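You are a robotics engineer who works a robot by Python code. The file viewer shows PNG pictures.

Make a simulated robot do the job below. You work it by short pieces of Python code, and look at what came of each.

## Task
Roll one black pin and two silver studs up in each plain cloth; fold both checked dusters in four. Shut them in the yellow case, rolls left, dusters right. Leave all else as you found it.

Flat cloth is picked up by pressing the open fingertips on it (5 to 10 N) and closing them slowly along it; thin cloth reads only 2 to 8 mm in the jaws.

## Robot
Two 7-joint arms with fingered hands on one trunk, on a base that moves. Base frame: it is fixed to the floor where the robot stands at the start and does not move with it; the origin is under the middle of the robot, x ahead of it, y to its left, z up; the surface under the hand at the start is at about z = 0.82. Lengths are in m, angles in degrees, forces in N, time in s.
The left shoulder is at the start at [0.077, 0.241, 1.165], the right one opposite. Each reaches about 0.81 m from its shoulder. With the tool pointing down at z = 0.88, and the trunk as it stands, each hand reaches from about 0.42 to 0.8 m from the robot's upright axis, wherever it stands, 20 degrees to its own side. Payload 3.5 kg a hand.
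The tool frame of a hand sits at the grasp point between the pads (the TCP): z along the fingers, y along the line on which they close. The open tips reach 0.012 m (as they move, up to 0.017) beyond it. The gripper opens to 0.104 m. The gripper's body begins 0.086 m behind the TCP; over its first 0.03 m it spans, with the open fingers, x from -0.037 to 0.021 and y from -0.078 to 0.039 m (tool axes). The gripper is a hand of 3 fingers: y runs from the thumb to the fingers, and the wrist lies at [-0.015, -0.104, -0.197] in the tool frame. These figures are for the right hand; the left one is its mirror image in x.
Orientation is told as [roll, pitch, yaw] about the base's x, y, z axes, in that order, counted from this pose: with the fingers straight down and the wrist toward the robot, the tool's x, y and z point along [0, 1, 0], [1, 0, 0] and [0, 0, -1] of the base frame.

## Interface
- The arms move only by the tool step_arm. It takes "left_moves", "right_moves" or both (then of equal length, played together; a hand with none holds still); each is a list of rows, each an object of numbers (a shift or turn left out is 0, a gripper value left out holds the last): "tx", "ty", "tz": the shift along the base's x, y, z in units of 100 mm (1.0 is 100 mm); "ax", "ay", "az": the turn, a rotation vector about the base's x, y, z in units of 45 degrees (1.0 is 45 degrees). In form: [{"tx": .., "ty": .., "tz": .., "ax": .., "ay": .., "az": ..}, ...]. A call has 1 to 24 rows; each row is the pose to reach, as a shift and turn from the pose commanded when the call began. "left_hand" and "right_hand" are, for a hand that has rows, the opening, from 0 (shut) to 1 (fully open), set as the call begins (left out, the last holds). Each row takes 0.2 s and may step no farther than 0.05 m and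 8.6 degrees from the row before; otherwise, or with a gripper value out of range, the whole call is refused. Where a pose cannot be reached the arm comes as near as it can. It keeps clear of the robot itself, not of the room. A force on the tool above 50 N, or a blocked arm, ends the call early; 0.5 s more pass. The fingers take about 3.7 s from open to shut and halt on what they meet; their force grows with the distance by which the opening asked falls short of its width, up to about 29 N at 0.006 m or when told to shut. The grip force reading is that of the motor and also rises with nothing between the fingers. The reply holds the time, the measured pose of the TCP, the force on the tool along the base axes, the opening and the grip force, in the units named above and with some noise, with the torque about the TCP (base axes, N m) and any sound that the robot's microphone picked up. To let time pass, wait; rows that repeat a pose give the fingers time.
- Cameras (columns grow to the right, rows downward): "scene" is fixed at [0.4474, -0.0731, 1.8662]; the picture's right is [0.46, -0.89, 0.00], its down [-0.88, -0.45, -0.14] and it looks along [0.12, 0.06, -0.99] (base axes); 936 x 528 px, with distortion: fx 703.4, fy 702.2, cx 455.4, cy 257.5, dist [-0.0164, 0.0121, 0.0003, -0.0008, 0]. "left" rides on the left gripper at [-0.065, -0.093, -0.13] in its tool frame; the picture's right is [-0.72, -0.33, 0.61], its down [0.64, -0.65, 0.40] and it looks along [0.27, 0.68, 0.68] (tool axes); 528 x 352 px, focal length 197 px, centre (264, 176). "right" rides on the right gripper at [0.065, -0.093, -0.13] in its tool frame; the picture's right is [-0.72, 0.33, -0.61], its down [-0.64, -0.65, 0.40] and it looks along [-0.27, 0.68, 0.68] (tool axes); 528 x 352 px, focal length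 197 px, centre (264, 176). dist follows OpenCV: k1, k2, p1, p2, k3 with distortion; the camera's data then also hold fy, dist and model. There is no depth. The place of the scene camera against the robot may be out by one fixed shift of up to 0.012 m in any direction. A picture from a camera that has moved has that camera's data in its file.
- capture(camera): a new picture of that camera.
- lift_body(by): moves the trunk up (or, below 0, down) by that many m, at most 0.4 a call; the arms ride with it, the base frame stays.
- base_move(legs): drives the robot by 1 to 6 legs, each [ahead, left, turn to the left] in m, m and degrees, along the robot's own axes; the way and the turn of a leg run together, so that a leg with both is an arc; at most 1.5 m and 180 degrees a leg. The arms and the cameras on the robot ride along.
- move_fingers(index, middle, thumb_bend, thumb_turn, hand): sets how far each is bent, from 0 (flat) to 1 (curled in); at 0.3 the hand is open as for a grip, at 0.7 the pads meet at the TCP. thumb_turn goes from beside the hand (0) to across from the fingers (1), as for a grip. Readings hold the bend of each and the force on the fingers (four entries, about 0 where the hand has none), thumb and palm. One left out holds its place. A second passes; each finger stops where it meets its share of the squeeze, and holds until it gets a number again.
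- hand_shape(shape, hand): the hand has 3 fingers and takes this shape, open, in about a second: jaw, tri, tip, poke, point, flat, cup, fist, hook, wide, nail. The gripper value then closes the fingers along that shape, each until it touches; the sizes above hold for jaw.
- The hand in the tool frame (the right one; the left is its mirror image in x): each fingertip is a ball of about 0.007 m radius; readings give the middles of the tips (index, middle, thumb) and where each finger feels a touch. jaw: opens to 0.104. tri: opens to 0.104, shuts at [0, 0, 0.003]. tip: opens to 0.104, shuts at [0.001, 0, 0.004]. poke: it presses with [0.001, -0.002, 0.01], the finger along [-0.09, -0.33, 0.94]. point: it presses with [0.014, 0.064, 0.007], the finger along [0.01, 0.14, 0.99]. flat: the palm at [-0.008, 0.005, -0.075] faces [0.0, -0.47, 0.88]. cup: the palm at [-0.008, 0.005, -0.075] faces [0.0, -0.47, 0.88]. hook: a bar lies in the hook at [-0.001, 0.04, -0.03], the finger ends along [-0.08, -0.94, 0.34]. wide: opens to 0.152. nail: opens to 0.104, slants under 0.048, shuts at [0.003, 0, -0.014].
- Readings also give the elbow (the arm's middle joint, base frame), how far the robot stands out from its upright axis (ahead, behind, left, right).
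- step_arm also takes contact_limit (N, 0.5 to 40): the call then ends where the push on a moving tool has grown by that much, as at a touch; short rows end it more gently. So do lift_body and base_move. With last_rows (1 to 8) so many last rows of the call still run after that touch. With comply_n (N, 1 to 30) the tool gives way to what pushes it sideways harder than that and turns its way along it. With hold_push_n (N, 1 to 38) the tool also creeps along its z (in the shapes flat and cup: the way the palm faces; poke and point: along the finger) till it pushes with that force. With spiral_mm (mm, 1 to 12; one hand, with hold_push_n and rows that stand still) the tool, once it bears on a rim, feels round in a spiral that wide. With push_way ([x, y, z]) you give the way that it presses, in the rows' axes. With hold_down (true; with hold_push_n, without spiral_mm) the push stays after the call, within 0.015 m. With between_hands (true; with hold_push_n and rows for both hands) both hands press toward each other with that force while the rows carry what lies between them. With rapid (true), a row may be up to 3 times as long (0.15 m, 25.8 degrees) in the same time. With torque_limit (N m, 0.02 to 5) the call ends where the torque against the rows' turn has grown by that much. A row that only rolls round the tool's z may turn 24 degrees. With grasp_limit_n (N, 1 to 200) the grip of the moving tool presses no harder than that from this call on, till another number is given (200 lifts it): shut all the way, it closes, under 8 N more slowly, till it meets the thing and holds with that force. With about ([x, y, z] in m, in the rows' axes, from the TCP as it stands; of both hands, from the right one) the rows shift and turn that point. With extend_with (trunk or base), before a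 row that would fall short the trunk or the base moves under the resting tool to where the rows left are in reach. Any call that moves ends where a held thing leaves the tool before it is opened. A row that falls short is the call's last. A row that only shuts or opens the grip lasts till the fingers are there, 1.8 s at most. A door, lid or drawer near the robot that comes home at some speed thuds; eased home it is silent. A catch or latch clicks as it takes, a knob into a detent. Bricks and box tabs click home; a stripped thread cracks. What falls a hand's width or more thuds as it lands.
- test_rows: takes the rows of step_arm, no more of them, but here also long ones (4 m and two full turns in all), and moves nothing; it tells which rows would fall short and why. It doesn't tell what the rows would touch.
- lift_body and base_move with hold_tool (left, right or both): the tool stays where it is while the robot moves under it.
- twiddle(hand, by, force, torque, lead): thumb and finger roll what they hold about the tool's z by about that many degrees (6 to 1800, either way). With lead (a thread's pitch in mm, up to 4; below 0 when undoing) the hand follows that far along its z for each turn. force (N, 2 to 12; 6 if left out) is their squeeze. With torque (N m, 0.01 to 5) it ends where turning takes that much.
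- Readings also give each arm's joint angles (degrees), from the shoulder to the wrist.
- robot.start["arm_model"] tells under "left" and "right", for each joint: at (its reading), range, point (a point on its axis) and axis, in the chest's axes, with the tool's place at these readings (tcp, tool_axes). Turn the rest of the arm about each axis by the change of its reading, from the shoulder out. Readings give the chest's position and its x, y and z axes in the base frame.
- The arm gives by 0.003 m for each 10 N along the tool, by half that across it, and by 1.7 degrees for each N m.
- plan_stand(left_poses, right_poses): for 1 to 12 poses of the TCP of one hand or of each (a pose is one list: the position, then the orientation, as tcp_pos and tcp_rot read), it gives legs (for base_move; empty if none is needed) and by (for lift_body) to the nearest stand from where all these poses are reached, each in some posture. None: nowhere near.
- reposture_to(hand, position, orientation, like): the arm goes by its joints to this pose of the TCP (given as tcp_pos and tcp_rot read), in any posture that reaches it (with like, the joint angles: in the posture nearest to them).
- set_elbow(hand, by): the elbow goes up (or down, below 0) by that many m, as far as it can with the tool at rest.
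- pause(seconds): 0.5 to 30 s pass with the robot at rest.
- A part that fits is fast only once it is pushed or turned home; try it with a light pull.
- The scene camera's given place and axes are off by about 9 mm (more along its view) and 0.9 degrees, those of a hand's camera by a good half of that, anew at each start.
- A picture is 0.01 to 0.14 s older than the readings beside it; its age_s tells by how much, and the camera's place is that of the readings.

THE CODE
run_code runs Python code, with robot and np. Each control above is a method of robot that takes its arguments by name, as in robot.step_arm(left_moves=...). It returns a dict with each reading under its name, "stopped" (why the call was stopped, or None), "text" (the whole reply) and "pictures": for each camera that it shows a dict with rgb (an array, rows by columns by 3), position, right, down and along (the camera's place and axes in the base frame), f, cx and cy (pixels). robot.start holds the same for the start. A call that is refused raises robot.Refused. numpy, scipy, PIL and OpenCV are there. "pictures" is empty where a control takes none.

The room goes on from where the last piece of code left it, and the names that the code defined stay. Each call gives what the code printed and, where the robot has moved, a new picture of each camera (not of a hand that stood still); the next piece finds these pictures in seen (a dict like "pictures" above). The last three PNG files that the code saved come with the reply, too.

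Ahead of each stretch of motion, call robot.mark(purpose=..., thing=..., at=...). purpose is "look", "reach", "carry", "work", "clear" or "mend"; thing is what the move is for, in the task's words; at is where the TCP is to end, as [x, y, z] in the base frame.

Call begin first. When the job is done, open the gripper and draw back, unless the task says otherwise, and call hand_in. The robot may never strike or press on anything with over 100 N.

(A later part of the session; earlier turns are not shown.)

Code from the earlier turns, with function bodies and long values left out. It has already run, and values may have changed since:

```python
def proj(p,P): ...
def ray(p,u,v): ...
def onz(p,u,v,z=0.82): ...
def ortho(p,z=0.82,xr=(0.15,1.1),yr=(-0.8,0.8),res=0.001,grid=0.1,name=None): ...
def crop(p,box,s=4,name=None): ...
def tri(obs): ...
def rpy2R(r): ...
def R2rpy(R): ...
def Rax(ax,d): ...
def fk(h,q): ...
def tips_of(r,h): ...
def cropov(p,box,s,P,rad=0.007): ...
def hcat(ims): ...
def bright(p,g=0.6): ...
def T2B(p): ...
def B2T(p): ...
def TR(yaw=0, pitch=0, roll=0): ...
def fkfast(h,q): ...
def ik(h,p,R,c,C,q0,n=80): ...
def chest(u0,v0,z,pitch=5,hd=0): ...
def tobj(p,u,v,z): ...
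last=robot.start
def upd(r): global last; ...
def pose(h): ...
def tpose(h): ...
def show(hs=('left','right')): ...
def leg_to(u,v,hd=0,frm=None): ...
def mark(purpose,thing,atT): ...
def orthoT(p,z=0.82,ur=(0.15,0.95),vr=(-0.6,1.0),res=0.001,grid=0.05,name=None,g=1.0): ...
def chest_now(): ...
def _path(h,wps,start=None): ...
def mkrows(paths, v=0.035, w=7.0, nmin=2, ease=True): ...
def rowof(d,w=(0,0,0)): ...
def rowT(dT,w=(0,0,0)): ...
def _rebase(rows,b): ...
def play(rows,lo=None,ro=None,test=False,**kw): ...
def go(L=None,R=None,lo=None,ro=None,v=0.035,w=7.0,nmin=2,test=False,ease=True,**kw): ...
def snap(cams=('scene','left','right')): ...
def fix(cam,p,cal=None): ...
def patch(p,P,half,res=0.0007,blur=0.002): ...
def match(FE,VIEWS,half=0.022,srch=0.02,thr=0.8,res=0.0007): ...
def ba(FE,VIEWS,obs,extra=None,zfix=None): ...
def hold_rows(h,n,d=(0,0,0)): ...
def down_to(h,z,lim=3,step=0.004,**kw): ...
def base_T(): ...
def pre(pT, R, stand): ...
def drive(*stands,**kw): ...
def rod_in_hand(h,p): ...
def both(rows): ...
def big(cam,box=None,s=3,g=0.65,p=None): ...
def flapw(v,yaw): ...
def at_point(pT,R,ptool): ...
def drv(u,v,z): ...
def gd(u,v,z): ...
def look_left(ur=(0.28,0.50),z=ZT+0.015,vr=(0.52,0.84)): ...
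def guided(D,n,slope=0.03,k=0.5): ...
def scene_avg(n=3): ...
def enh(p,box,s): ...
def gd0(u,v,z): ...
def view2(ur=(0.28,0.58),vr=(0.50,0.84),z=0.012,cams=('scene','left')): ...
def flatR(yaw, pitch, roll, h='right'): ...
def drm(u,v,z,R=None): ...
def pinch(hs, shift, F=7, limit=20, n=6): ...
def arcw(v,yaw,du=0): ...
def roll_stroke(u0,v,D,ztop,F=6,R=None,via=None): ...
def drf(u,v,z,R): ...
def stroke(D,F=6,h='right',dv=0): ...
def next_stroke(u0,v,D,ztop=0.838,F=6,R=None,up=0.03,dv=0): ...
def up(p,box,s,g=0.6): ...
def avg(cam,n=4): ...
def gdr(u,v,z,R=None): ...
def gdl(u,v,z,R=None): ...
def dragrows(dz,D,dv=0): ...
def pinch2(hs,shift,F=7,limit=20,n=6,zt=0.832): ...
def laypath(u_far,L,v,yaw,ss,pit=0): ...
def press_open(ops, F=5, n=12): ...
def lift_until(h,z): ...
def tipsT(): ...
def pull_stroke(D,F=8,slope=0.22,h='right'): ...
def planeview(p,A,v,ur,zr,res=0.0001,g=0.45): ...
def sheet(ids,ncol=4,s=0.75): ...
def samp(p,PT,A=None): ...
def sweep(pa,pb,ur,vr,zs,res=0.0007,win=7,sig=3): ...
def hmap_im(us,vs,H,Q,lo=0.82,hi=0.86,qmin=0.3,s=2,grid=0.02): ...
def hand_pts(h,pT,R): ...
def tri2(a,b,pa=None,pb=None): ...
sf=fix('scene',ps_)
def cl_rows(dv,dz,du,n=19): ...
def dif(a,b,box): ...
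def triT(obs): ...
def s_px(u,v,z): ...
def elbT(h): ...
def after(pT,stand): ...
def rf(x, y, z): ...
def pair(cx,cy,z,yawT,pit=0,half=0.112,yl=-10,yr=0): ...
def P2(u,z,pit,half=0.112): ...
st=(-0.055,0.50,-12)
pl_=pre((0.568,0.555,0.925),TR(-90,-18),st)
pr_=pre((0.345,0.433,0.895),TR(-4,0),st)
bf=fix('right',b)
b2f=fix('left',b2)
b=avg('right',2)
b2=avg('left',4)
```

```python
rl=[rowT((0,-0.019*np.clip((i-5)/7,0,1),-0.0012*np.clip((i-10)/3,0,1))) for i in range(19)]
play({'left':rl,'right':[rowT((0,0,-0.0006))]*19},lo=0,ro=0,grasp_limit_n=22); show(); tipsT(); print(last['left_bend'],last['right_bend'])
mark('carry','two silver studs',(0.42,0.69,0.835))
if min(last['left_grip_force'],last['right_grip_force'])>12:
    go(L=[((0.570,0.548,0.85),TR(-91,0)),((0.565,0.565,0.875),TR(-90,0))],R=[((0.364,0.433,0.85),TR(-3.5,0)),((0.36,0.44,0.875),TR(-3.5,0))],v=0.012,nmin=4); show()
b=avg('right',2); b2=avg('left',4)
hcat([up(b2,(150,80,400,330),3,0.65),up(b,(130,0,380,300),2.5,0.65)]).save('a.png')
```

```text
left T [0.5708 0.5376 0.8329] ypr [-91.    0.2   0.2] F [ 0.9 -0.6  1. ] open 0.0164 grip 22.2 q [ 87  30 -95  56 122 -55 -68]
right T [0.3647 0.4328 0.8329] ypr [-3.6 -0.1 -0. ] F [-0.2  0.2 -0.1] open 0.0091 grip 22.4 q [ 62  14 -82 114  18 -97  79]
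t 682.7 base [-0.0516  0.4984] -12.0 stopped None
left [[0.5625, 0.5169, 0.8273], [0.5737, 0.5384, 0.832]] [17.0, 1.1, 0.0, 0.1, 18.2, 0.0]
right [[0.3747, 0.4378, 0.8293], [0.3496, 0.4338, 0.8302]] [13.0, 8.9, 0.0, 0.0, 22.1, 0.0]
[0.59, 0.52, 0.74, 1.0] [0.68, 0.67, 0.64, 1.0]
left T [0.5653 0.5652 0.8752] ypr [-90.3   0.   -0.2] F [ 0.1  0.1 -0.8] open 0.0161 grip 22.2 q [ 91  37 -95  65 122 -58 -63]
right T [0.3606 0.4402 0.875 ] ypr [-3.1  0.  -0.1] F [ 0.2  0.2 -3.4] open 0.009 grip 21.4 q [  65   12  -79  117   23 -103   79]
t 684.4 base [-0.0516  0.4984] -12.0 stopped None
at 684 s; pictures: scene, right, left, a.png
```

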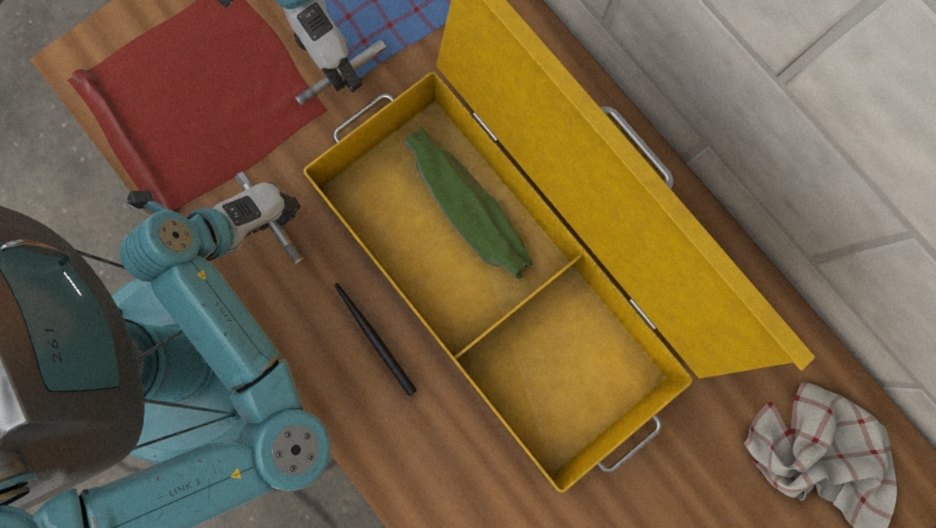

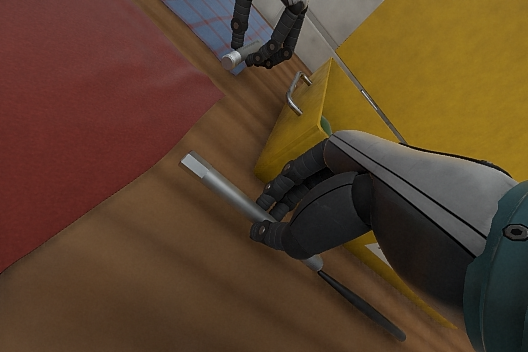

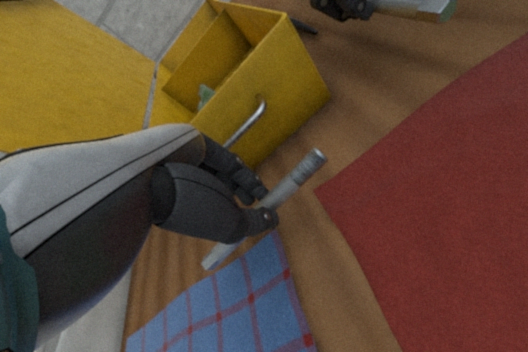

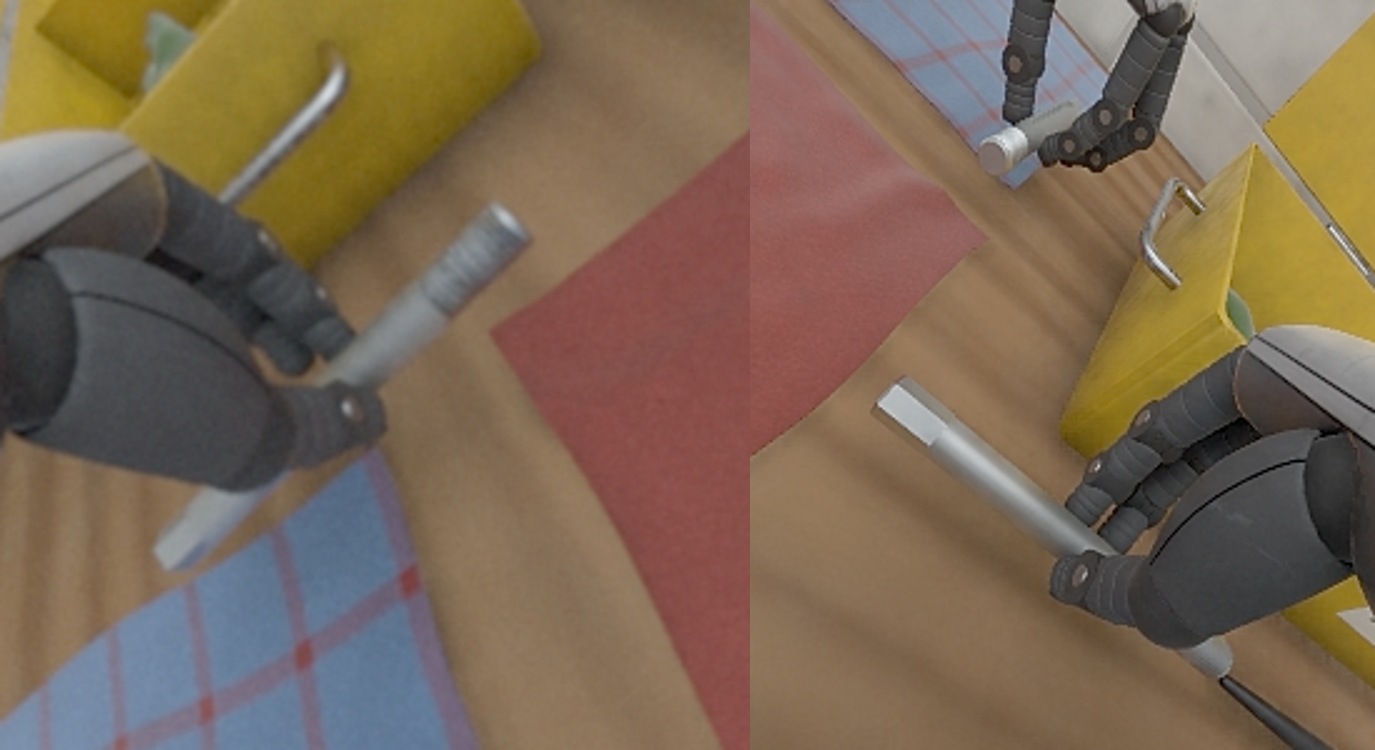

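```python
b=avg('right',3); b2=avg('left',8); s_=avg('scene',6); bf=fix('right',b); b2f=fix('left',b2); s2=fix('scene',s_)
hcat([up(b2,(180,130,350,290),4,0.65),up(b,(200,20,300,100),6,0.65)]).save('a.png'); up(s_,(280,20,400,120),8,0.7).save('b.png')
E1=triT([(b2f,319.5,156.5),(bf,228,61.5),(s2,298.5,100.5)]); E2=triT([(b2f,206,266),(s2,384,44.5)])
print(E1,E2, np.linalg.norm(np.array(E1[0])-E2[0]))
```

```text
([0.5009, 0.5555, 0.8778], [[-1.0, -1.0], [-1.1, 0.1], [0.2, -0.2]]) ([0.659, 0.5555, 0.8579], [[1.0, -1.2], [0.2, -1.0]]) 0.1593474819380589
at 684 s; pictures: a.png, b.png
```

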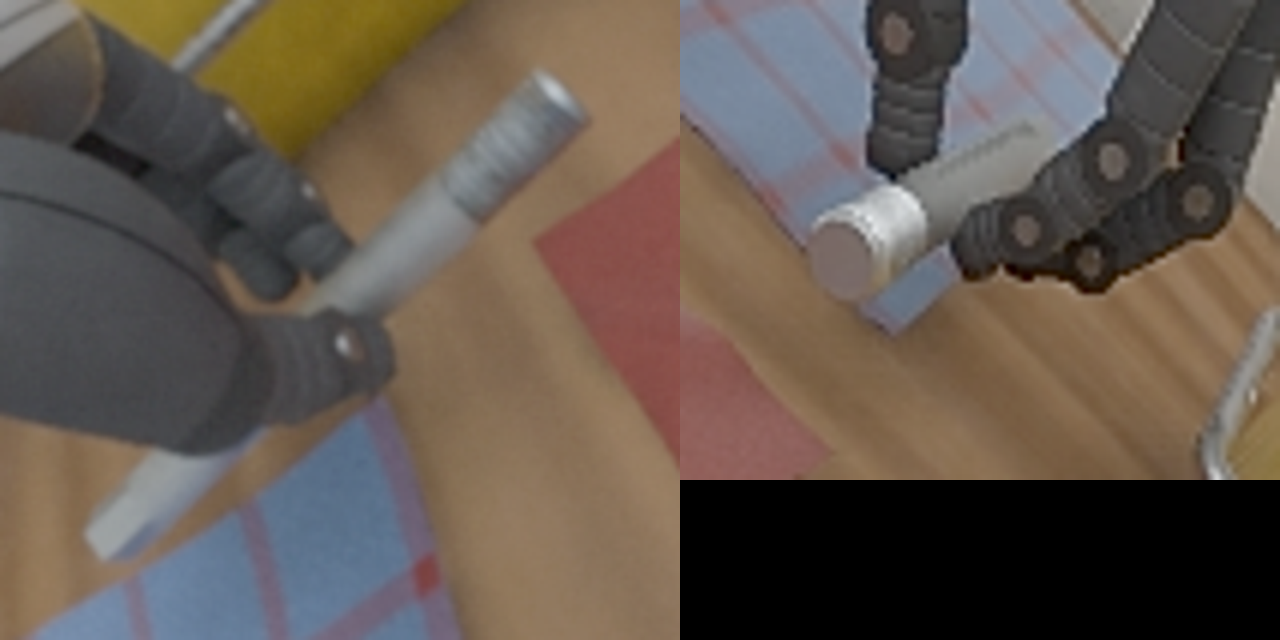

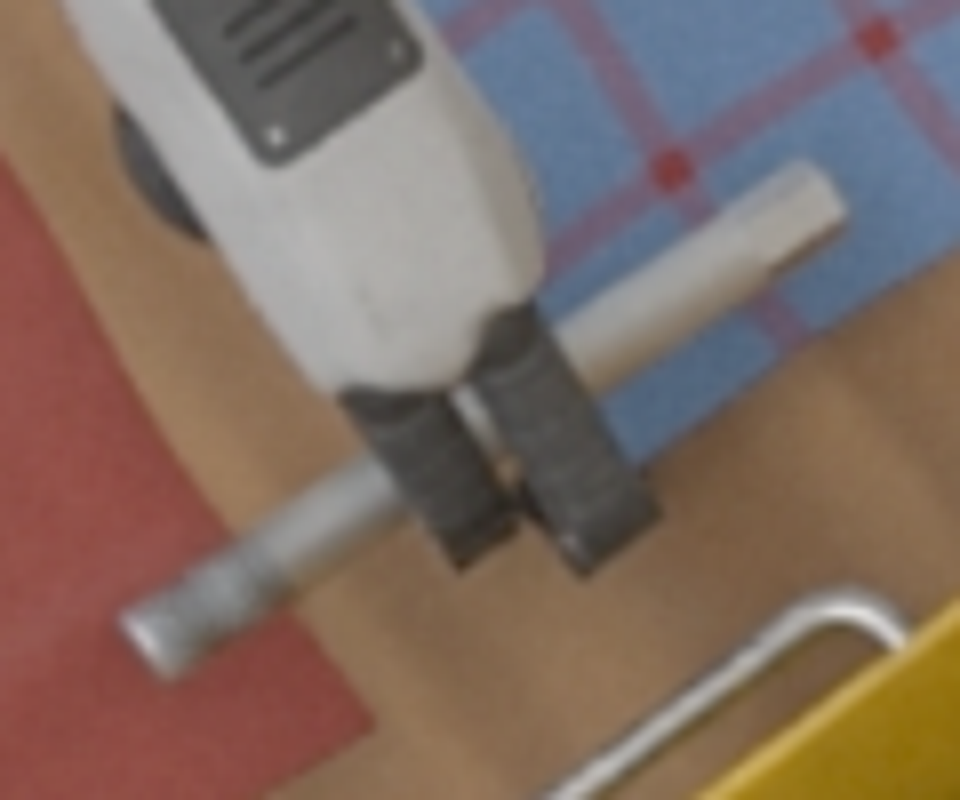

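```python
mark('carry','silver stud',(0.414,0.668,0.835))
Lw=[((0.52,0.625,0.868),TR(-65,0)),((0.45,0.665,0.864),TR(-22,0)),((0.416,0.668,0.853),TR(0,0)),((0.414,0.668,0.846),TR(0,0))]
go(L=Lw,test=True)
go(L=Lw,v=0.02,w=6); show()
b2=avg('left',6); s_=avg('scene',6)
orthoT(fix('scene',s_),z=0.838,ur=(0.34,0.56),vr=(0.52,0.85),res=0.0003,grid=0.02,g=0.6).save('a.png'); up(b2,(150,0,528,352),2.5,0.65).save('b.png')
```

```text
16 rows: every row is in reach
left fingertips at the last pose, as now bent (base frame): [[0.664, 0.432, 0.841], [0.679, 0.444, 0.843], [0.643, 0.444, 0.844]]
left T [0.4136 0.6675 0.8462] ypr [0. 0. 0.] F [ 0.7 -0.3 -1.4] open 0.0154 grip 21.5 q [  89   66 -109  136   27  -76   97]
right T [0.3606 0.4402 0.8747] ypr [-3.1  0.  -0.1] F [-0.1  0.6 -2.8] open 0.009 grip 22.4 q [  65   12  -79  117   23 -103   79]
t 688.2 base [-0.0516  0.4984] -12.0 stopped None
at 688 s; pictures: scene, left, a.png, b.png
```

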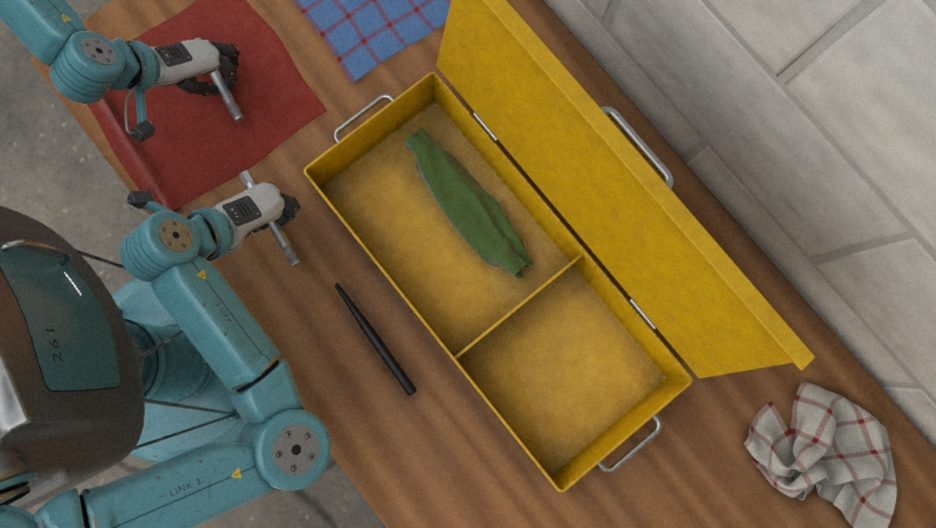

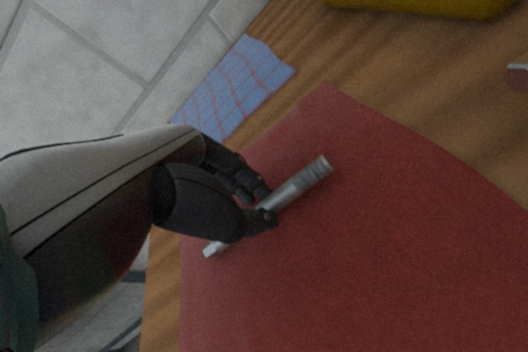

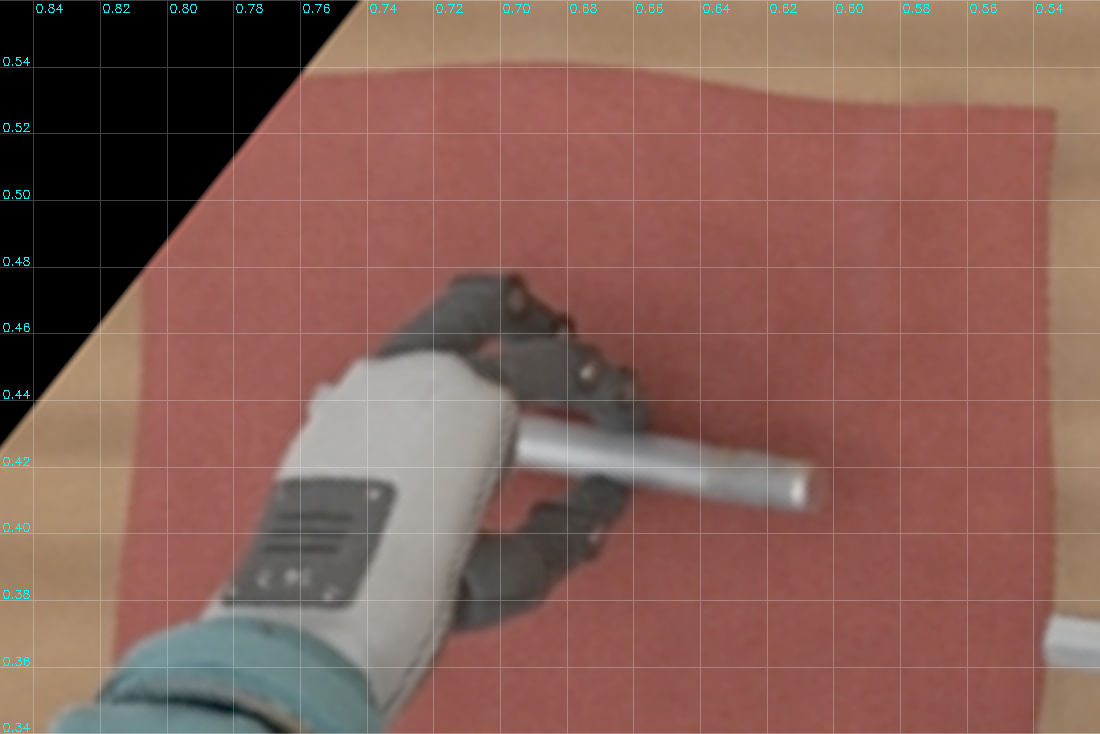

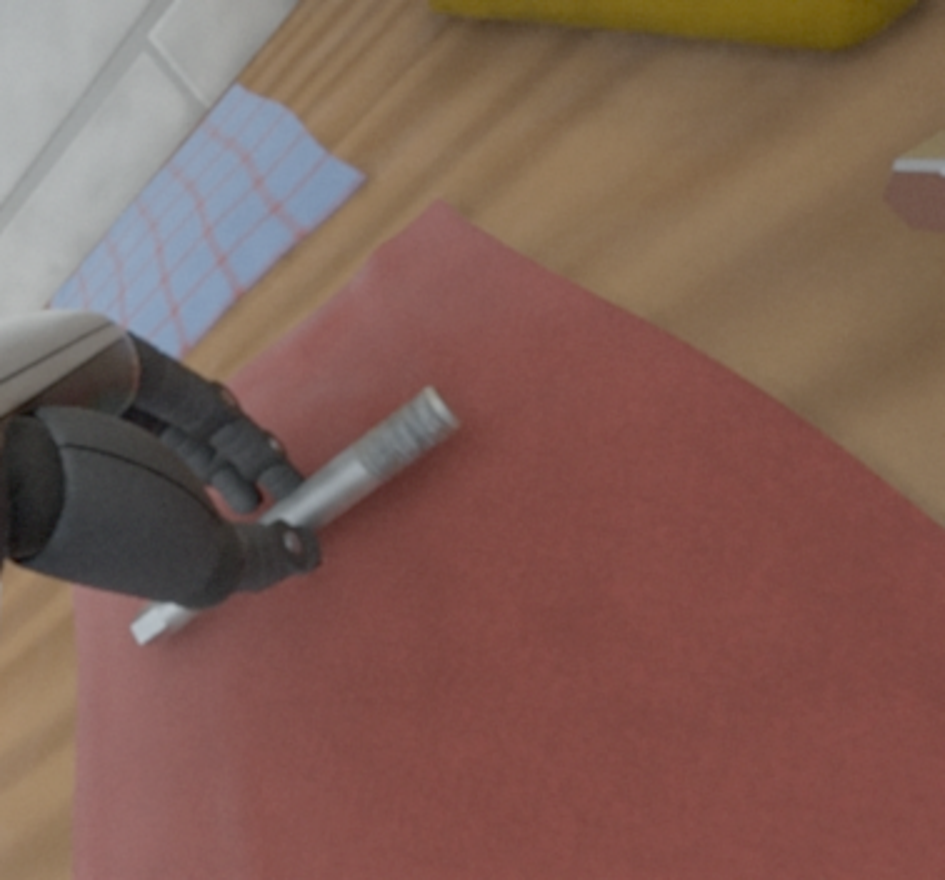

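```python
Lw=[((0.414,0.667,0.841),TR(7,0)),((0.414,0.667,0.8352),TR(9,0))]
go(L=Lw,test=True); go(L=Lw,v=0.004,w=3,nmin=4); show(['left'])
mark('clear','silver stud',(0.42,0.72,0.88))
play({'left':[rowT(x) for x in ((0,0,0),(0,0,0),(0,0,0),(0,0,0.001),(0,0,0.005),(0,0,0.015),(0.002,0.003,0.03),(0.005,0.01,0.042))]},lo=0.036); show(['left'])
b2=avg('left',6); s_=avg('scene',6)
orthoT(fix('scene',s_),z=0.83,ur=(0.34,0.56),vr=(0.52,0.85),res=0.0003,grid=0.02,g=0.6).save('a.png'); orthoT(fix('left',b2),z=0.83,ur=(0.34,0.56),vr=(0.52,0.85),res=0.0003,grid=0.02,g=0.6).save('b.png')
```

```text
3 rows: every row is in reach
left fingertips at the last pose, as now bent (base frame): [[0.665, 0.433, 0.83], [0.679, 0.448, 0.832], [0.643, 0.444, 0.832]]
left T [0.4146 0.6673 0.8354] ypr [9.2 0.  0.2] F [ 0.8 -1.  -1. ] open 0.0154 grip 21.7 q [  86   61 -108  135   27  -83  107]
t 689.7 base [-0.0516  0.4984] -12.0 stopped None
left T [0.4192 0.6771 0.877 ] ypr [9.2 0.  0.2] F [-0.5 -1.2  0.8] open 0.0365 grip 0.1 q [  92   65 -106  138   35  -84  102]
t 692.5 base [-0.0516  0.4984] -12.0 stopped None
at 693 s; pictures: scene, left, a.png, b.png
```

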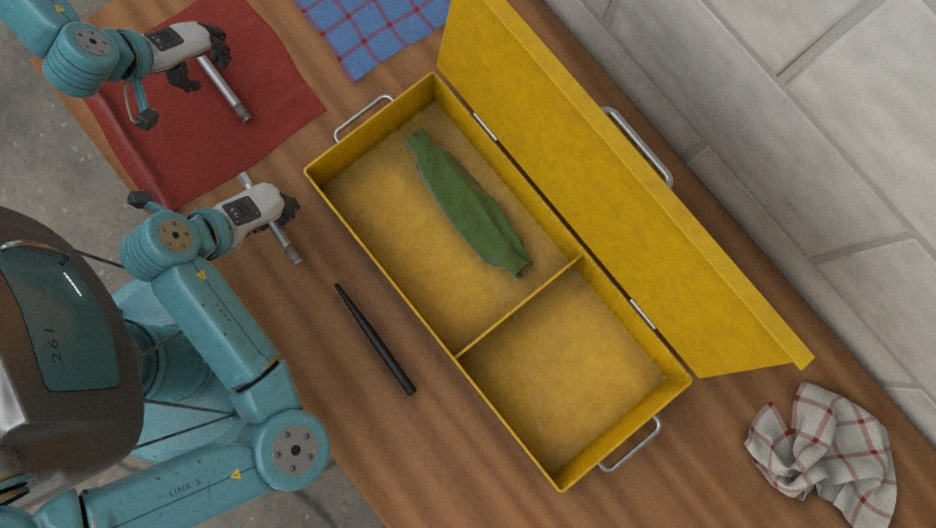

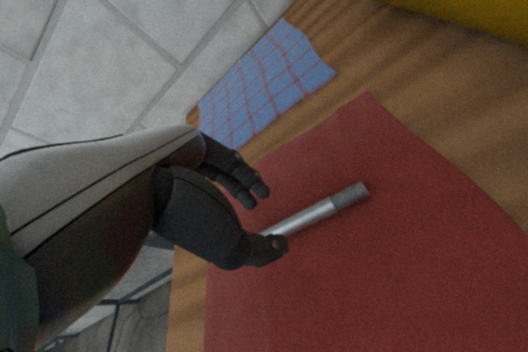

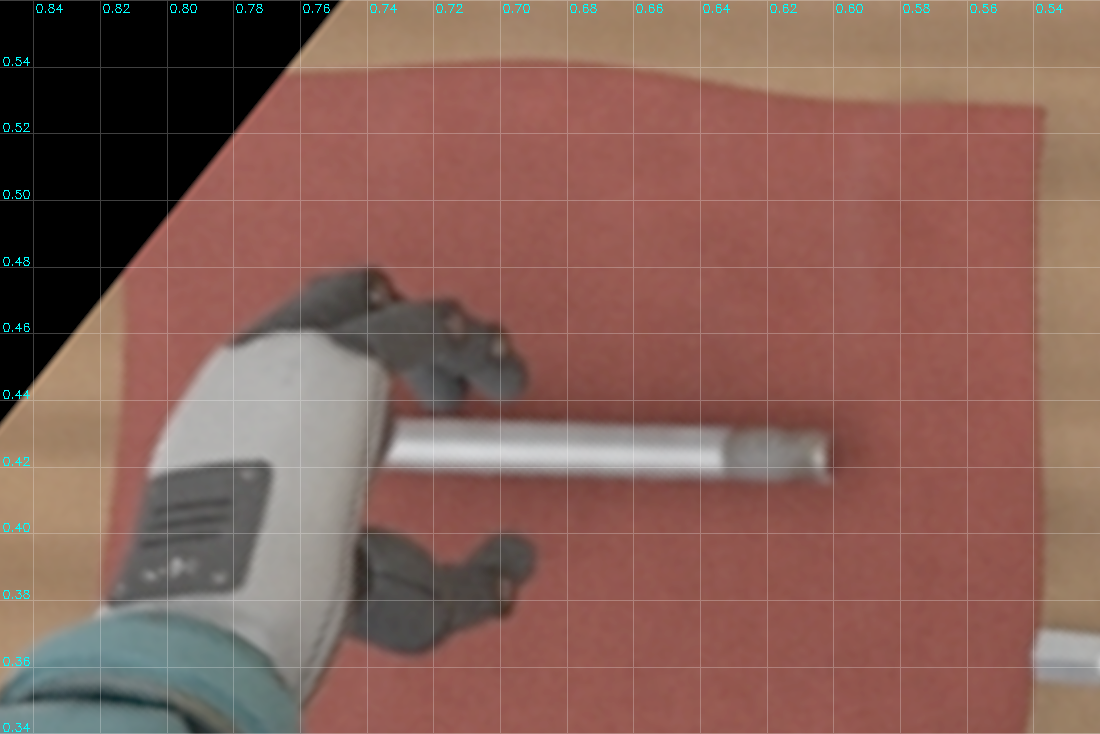

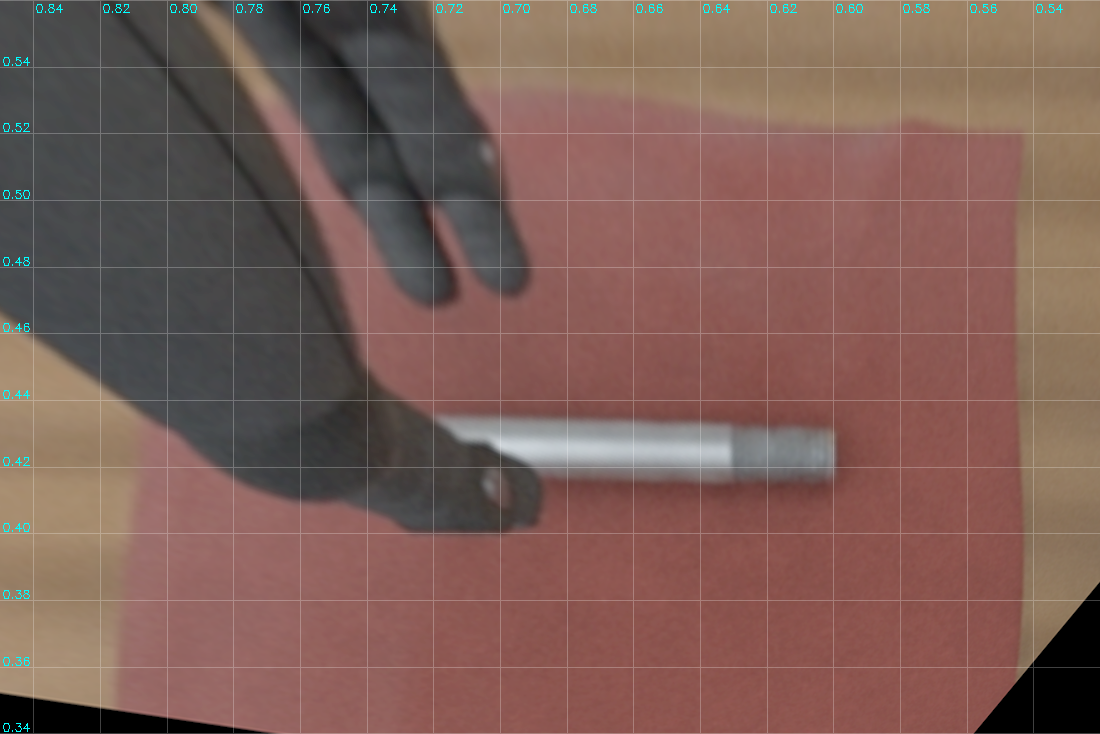

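```python
mark('carry','silver stud',(0.398,0.681,0.835))
drive((-0.15,0.665,0)); show()
Rw=[((0.36,0.685,0.868),TR(1,0)),((0.396,0.681,0.852),TR(-1.5,0)),((0.3975,0.681,0.843),TR(-1.5,0))]
Lw=[((0.34,0.92,0.89),TR(12,0)),((0.40,0.90,0.90),TR(5,0)),((0.42,0.89,0.90),TR(0,0))]
go(L=Lw,R=Rw,test=True); go(L=Lw,R=Rw,v=0.022); show()
b=avg('right',3); b2=avg('left',6)
hcat([orthoT(fix('left',b2),z=0.833,ur=(0.36,0.47),vr=(0.56,0.80),res=0.0003,grid=0.02,g=0.6),orthoT(fix('right',b),z=0.833,ur=(0.36,0.47),vr=(0.56,0.80),res=0.0003,grid=0.02,g=0.6)]).save('a.png')
```

```text
left T [0.2751 0.937  0.8769] ypr [21.1  0.   0.2] F [-0.5 -0.2  1.2] open 0.0365 grip 0.0 q [  92   65 -106  138   35  -84  102]
right T [0.2659 0.6929 0.8747] ypr [8.7 0.2 0. ] F [ 0.1  0.3 -2.6] open 0.0087 grip 21.7 q [  65   12  -79  117   23 -103   79]
t 694.4 base [-0.1524  0.6657] 0.1 stopped None
7 rows: every row is in reach
left fingertips at the last pose, as now bent (base frame): [[0.764, 0.63, 0.896], [0.769, 0.646, 0.896], [0.718, 0.657, 0.897]]
right fingertips at the last pose, as now bent (base frame): [[0.649, 0.462, 0.839], [0.642, 0.449, 0.839], [0.623, 0.469, 0.841]]
left T [0.4201 0.8903 0.8999] ypr [ 0.2 -0.2  0.1] F [-0.2 -0.4  1.6] open 0.0365 grip 0.1 q [  97   50 -101  106   50  -61   70]
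right T [0.3976 0.6804 0.8432] ypr [-1.4  0.2  0.1] F [-0.1  0.6 -2.7] open 0.0087 grip 22.1 q [ 68   8 -75  87  23 -87  73]
t 697.4 base [-0.1527  0.6661] 0.1 stopped None
at 697 s; pictures: scene, right, left, a.png
```

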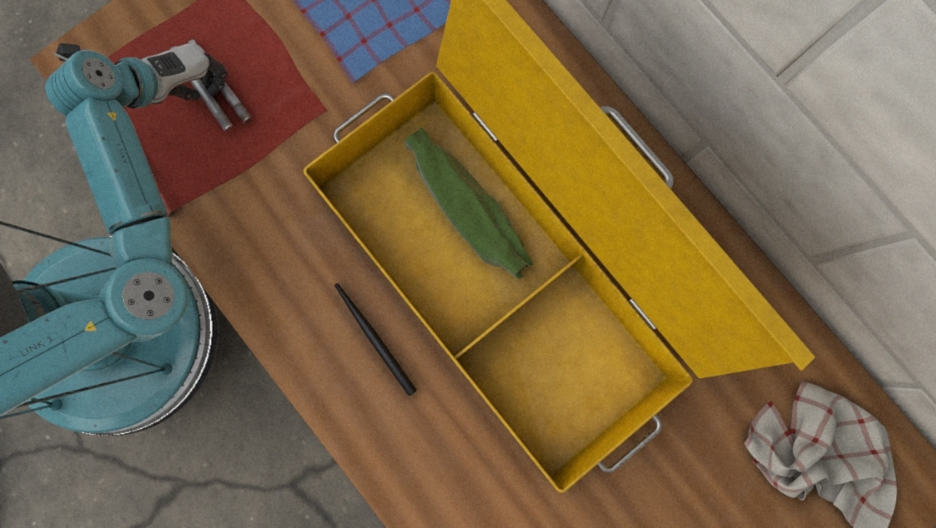

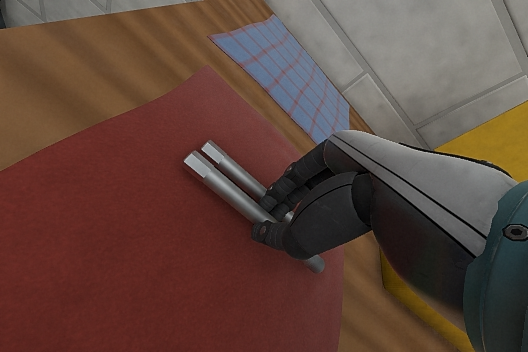

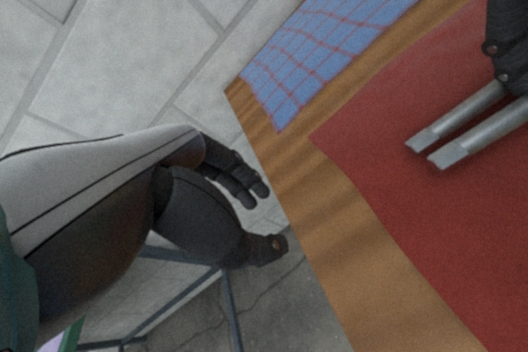

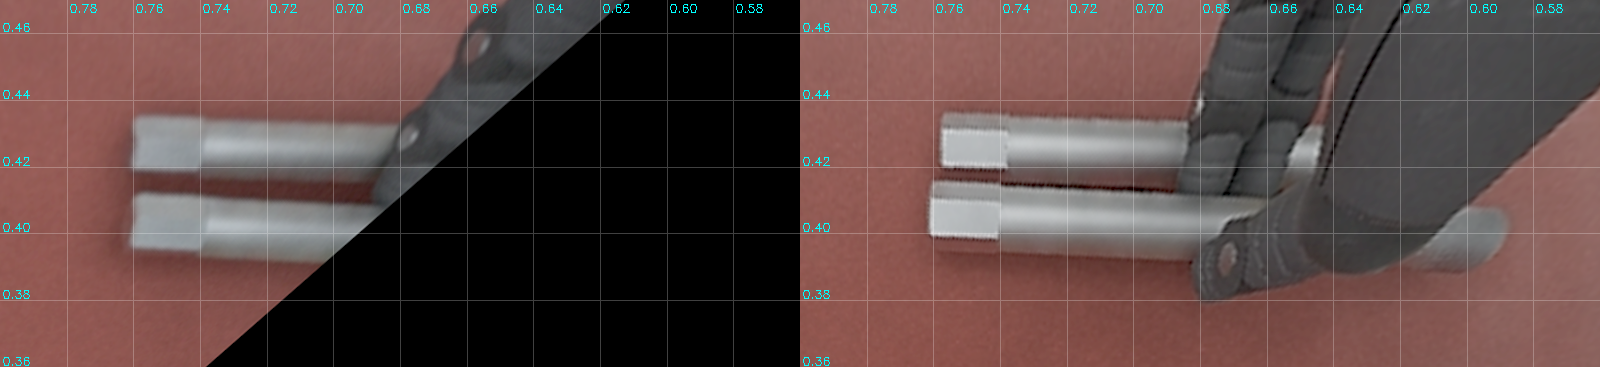

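```python
go(R=[((0.397,0.6805,0.8345),TR(-1.2,0))],v=0.004,nmin=3); show(['right'])
mark('clear','silver stud',(0.39,0.66,0.875))
play({'right':[rowT(x) for x in ((-0.002,0,0),(-0.0045,0,0),(-0.006,0,0.001),(-0.006,0,0.005),(-0.006,0,0.015),(-0.007,-0.004,0.028))]},ro=0.023)
mark('reach','black pin',(0.368,0.20,0.8325))
Rw=[((0.37,0.60,0.878),TR(-2,0)),((0.345,0.42,0.885),TR(-3,0)),((0.35,0.25,0.878),TR(-3,0)),((0.366,0.20,0.856),TR(-3,0))]
t=go(R=Rw+[((0.368,0.20,0.8325),TR(-3,0))],test=True)
if 'every row' in t: go(R=Rw,ro=0.024,v=0.042); show(); print(elbT('right'))
b=avg('right',3); s_=avg('scene',6)
hcat([orthoT(fix('scene',s_),z=0.83,ur=(0.32,0.47),vr=(0.56,0.80),res=0.0003,grid=0.02,g=0.6),orthoT(fix('right',b),z=0.828,ur=(0.30,0.45),vr=(0.09,0.33),res=0.0003,grid=0.02,g=0.6)]).save('a.png')
```

```text
right T [0.3973 0.681  0.8386] ypr [-1.4 -0.5 -0.2] F [-2.1 -0.   4.4] open 0.0087 grip 21.8 q [ 67   8 -75  87  22 -86  73]
t 698.3 base [-0.1527  0.6661] 0.1 stopped None
17 rows: every row is in reach
right fingertips at the last pose, as now bent (base frame): [[0.436, 0.033, 0.828], [0.429, 0.018, 0.828], [0.399, 0.045, 0.829]]
left T [0.42   0.8904 0.9001] ypr [ 0.2 -0.2  0.1] F [ 0.4 -0.5  1.5] open 0.0365 grip 0.0 q [  97   50 -101  106   50  -61   70]
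right T [0.3655 0.2005 0.8556] ypr [-2.7  0.   0.1] F [-0.5  0.2 -0.3] open 0.025 grip 0.1 q [ 53  78 -59  98  62 -44  30]
t 703.2 base [-0.1527  0.6661] 0.1 stopped None
[-0.006  0.134  1.117]
at 703 s; pictures: scene, right, a.png
```

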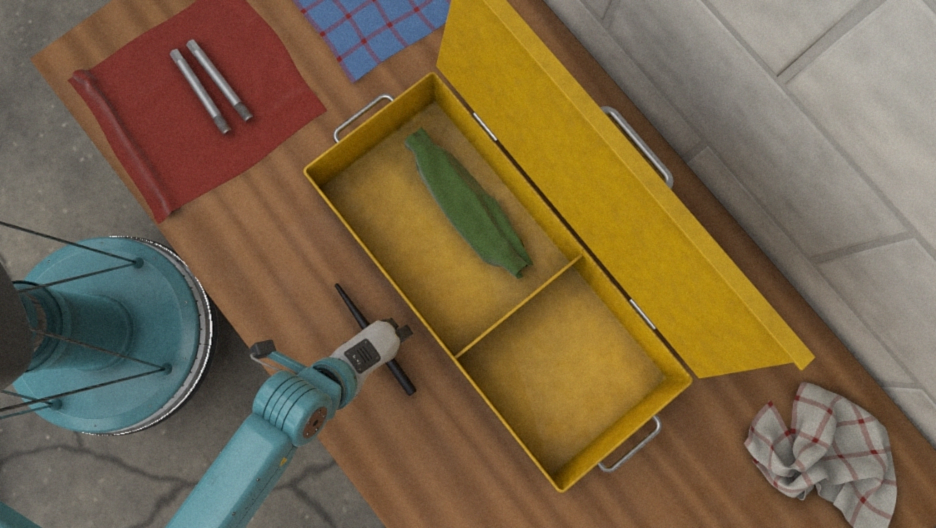

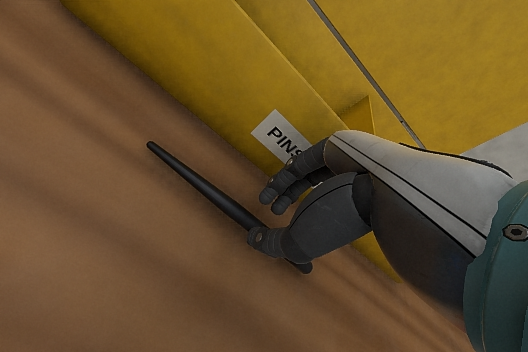

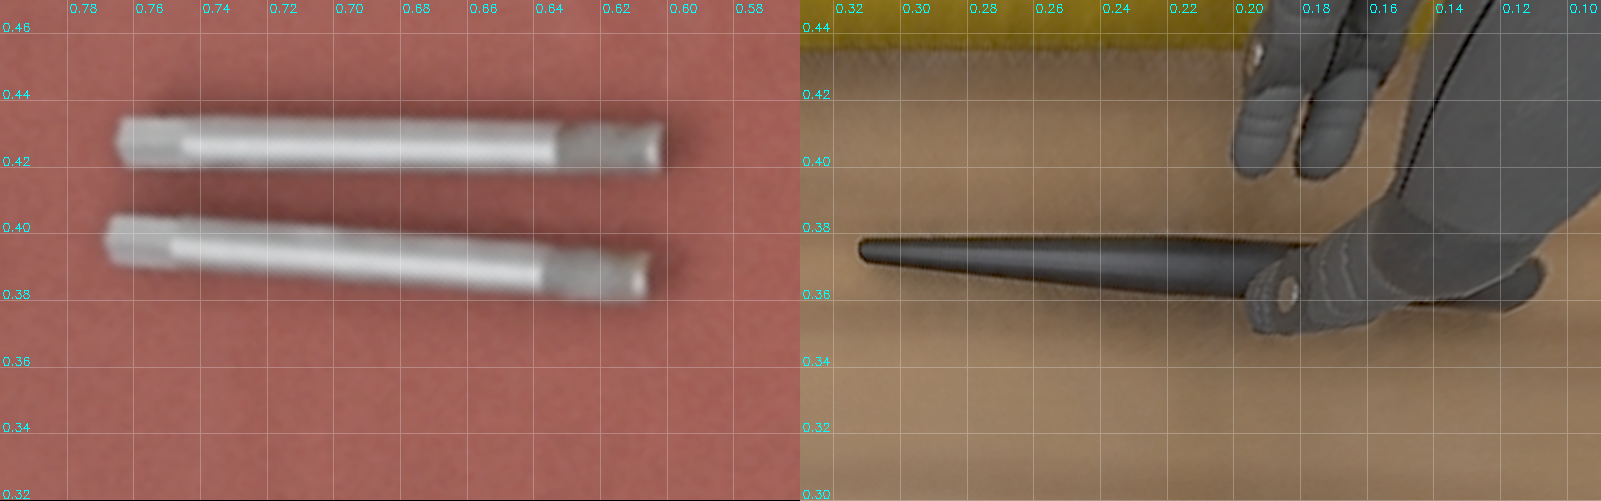

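```python
go(R=[((0.3695,0.20,0.843),TR(-3,0)),((0.370,0.20,0.8335),TR(-3,0))],v=0.008,nmin=4)
play({'right':[rowT((0,0,-0.0004))]*5},ro=0,grasp_limit_n=22); show(['right']); print(last['right_bend'],last['right_finger forces'])
if last['right_grip_force']>12:
    mark('carry','black pin',(0.411,0.676,0.847))
    go(R=[((0.367,0.205,0.855),TR(-3,0)),((0.352,0.27,0.872),TR(-3,0)),((0.355,0.45,0.878),TR(-3,0)),((0.395,0.63,0.872),TR(-2.5,0)),((0.411,0.676,0.856),TR(-2.5,0))],v=0.032); show(['right'])
b=avg('right',3); b2=avg('left',6); s_=avg('scene',4)
hcat([orthoT(fix('left',b2),z=0.84,ur=(0.36,0.47),vr=(0.56,0.82),res=0.0003,grid=0.02,g=0.6),orthoT(fix('scene',s_),z=0.84,ur=(0.36,0.47),vr=(0.56,0.80),res=0.0003,grid=0.02,g=0.6)]).save('a.png')
```

```text
right T [0.3697 0.1999 0.8333] ypr [-3.2  0.   0. ] F [-0.5  0.1 -0.3] open 0.0091 grip 22.0 q [ 55  76 -63  95  60 -41  31]
t 706.7 base [-0.1527  0.6661] 0.1 stopped None
[0.69, 0.68, 0.63, 1.0] [13.4, 7.5, 0.0, 0.0, 21.2, 0.0]
right T [0.4115 0.6761 0.8556] ypr [-2.3  0.1  0.1] F [-0.2 -0.3 -2.8] open 0.009 grip 22.0 q [ 69   7 -72  85  24 -87  71]
t 710.8 base [-0.1527  0.6661] 0.1 stopped None
at 711 s; pictures: scene, right, a.png
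```

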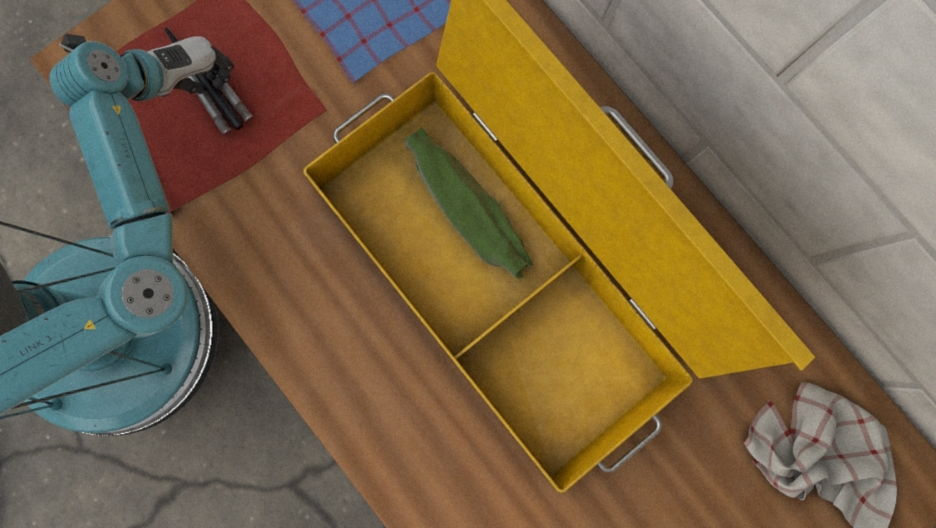

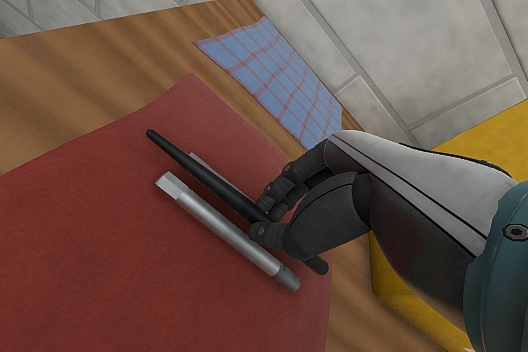

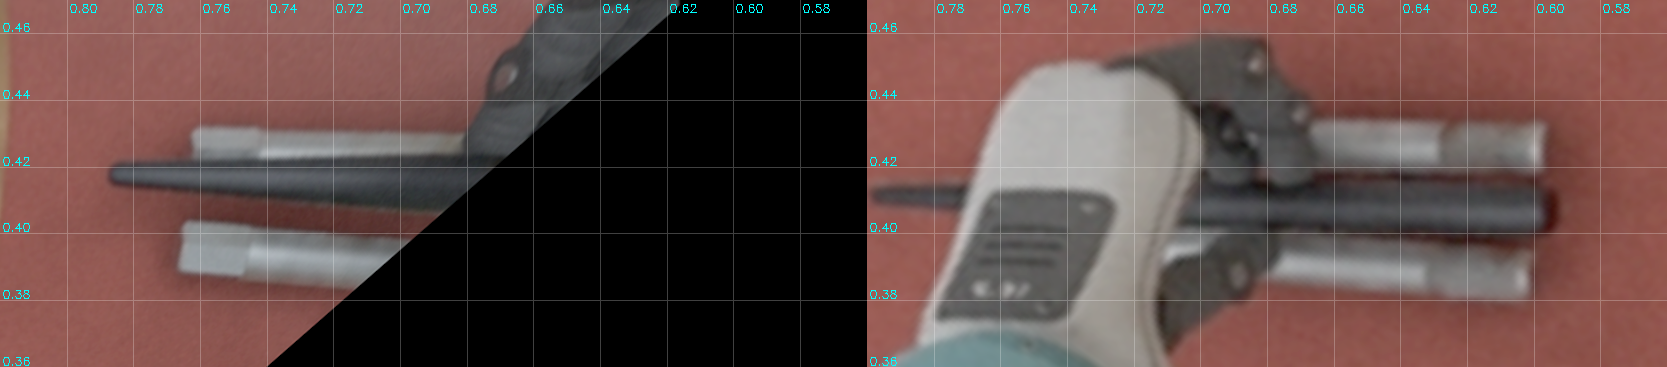

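```python
go(R=[((0.412,0.676,0.8485),TR(-2.5,0))],v=0.004,nmin=3); show(['right'])
mark('clear','black pin',(0.42,0.66,0.875))
play({'right':[rowT(x) for x in ((0,0,0),(0,0,0),(0,0,0.001),(0,0,0.006),(0.002,-0.002,0.014))]},ro=0.034); show(['right'])
mark('reach','red cloth, far edge',(0.50,0.68,0.84))
go(R=[((0.45,0.62,0.875),TR(0,0)),((0.494,0.568,0.865),TR(0,0))],L=[((0.47,0.84,0.885),TR(0,0)),((0.50,0.792,0.865),TR(0,0))],lo=0.034,ro=0.034,v=0.025); show()
b=avg('right',3); b2=avg('left',6); s_=avg('scene',4)
hcat([orthoT(fix('left',b2),z=0.822,ur=(0.36,0.56),vr=(0.66,0.86),res=0.0003,grid=0.02,g=0.6),orthoT(fix('right',b),z=0.822,ur=(0.36,0.56),vr=(0.51,0.75),res=0.0003,grid=0.02,g=0.6)]).save('a.png')
orthoT(fix('scene',s_),z=0.83,ur=(0.34,0.56),vr=(0.52,0.85),res=0.0003,grid=0.02,g=0.6).save('b.png')
```

```text
right T [0.4118 0.6759 0.8483] ypr [-2.3  0.   0.1] F [-0.4  0.2 -2. ] open 0.009 grip 21.9 q [ 68   8 -73  85  23 -86  71]
t 712.0 base [-0.1527  0.6661] 0.1 stopped None
right T [0.4132 0.6746 0.8621] ypr [-2.3  0.1  0.2] F [-0.3  0.4 -1. ] open 0.0349 grip 0.0 q [ 69   8 -72  86  24 -88  70]
t 714.4 base [-0.1527  0.6661] 0.1 stopped None
left T [0.5    0.7912 0.865 ] ypr [-0.3  0.1 -0.3] F [ 0.1 -0.2  1.6] open 0.0342 grip 0.0 q [  92   25 -100   77   52  -57   67]
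right T [0.4948 0.5675 0.8661] ypr [-0.5 -0.2 -0.1] F [-0.4  0.5 -0.3] open 0.0347 grip 0.1 q [ 72  18 -67  76  32 -73  54]
t 716.5 base [-0.1527  0.6661] 0.1 stopped None
at 716 s; pictures: scene, right, left, a.png, b.png
```

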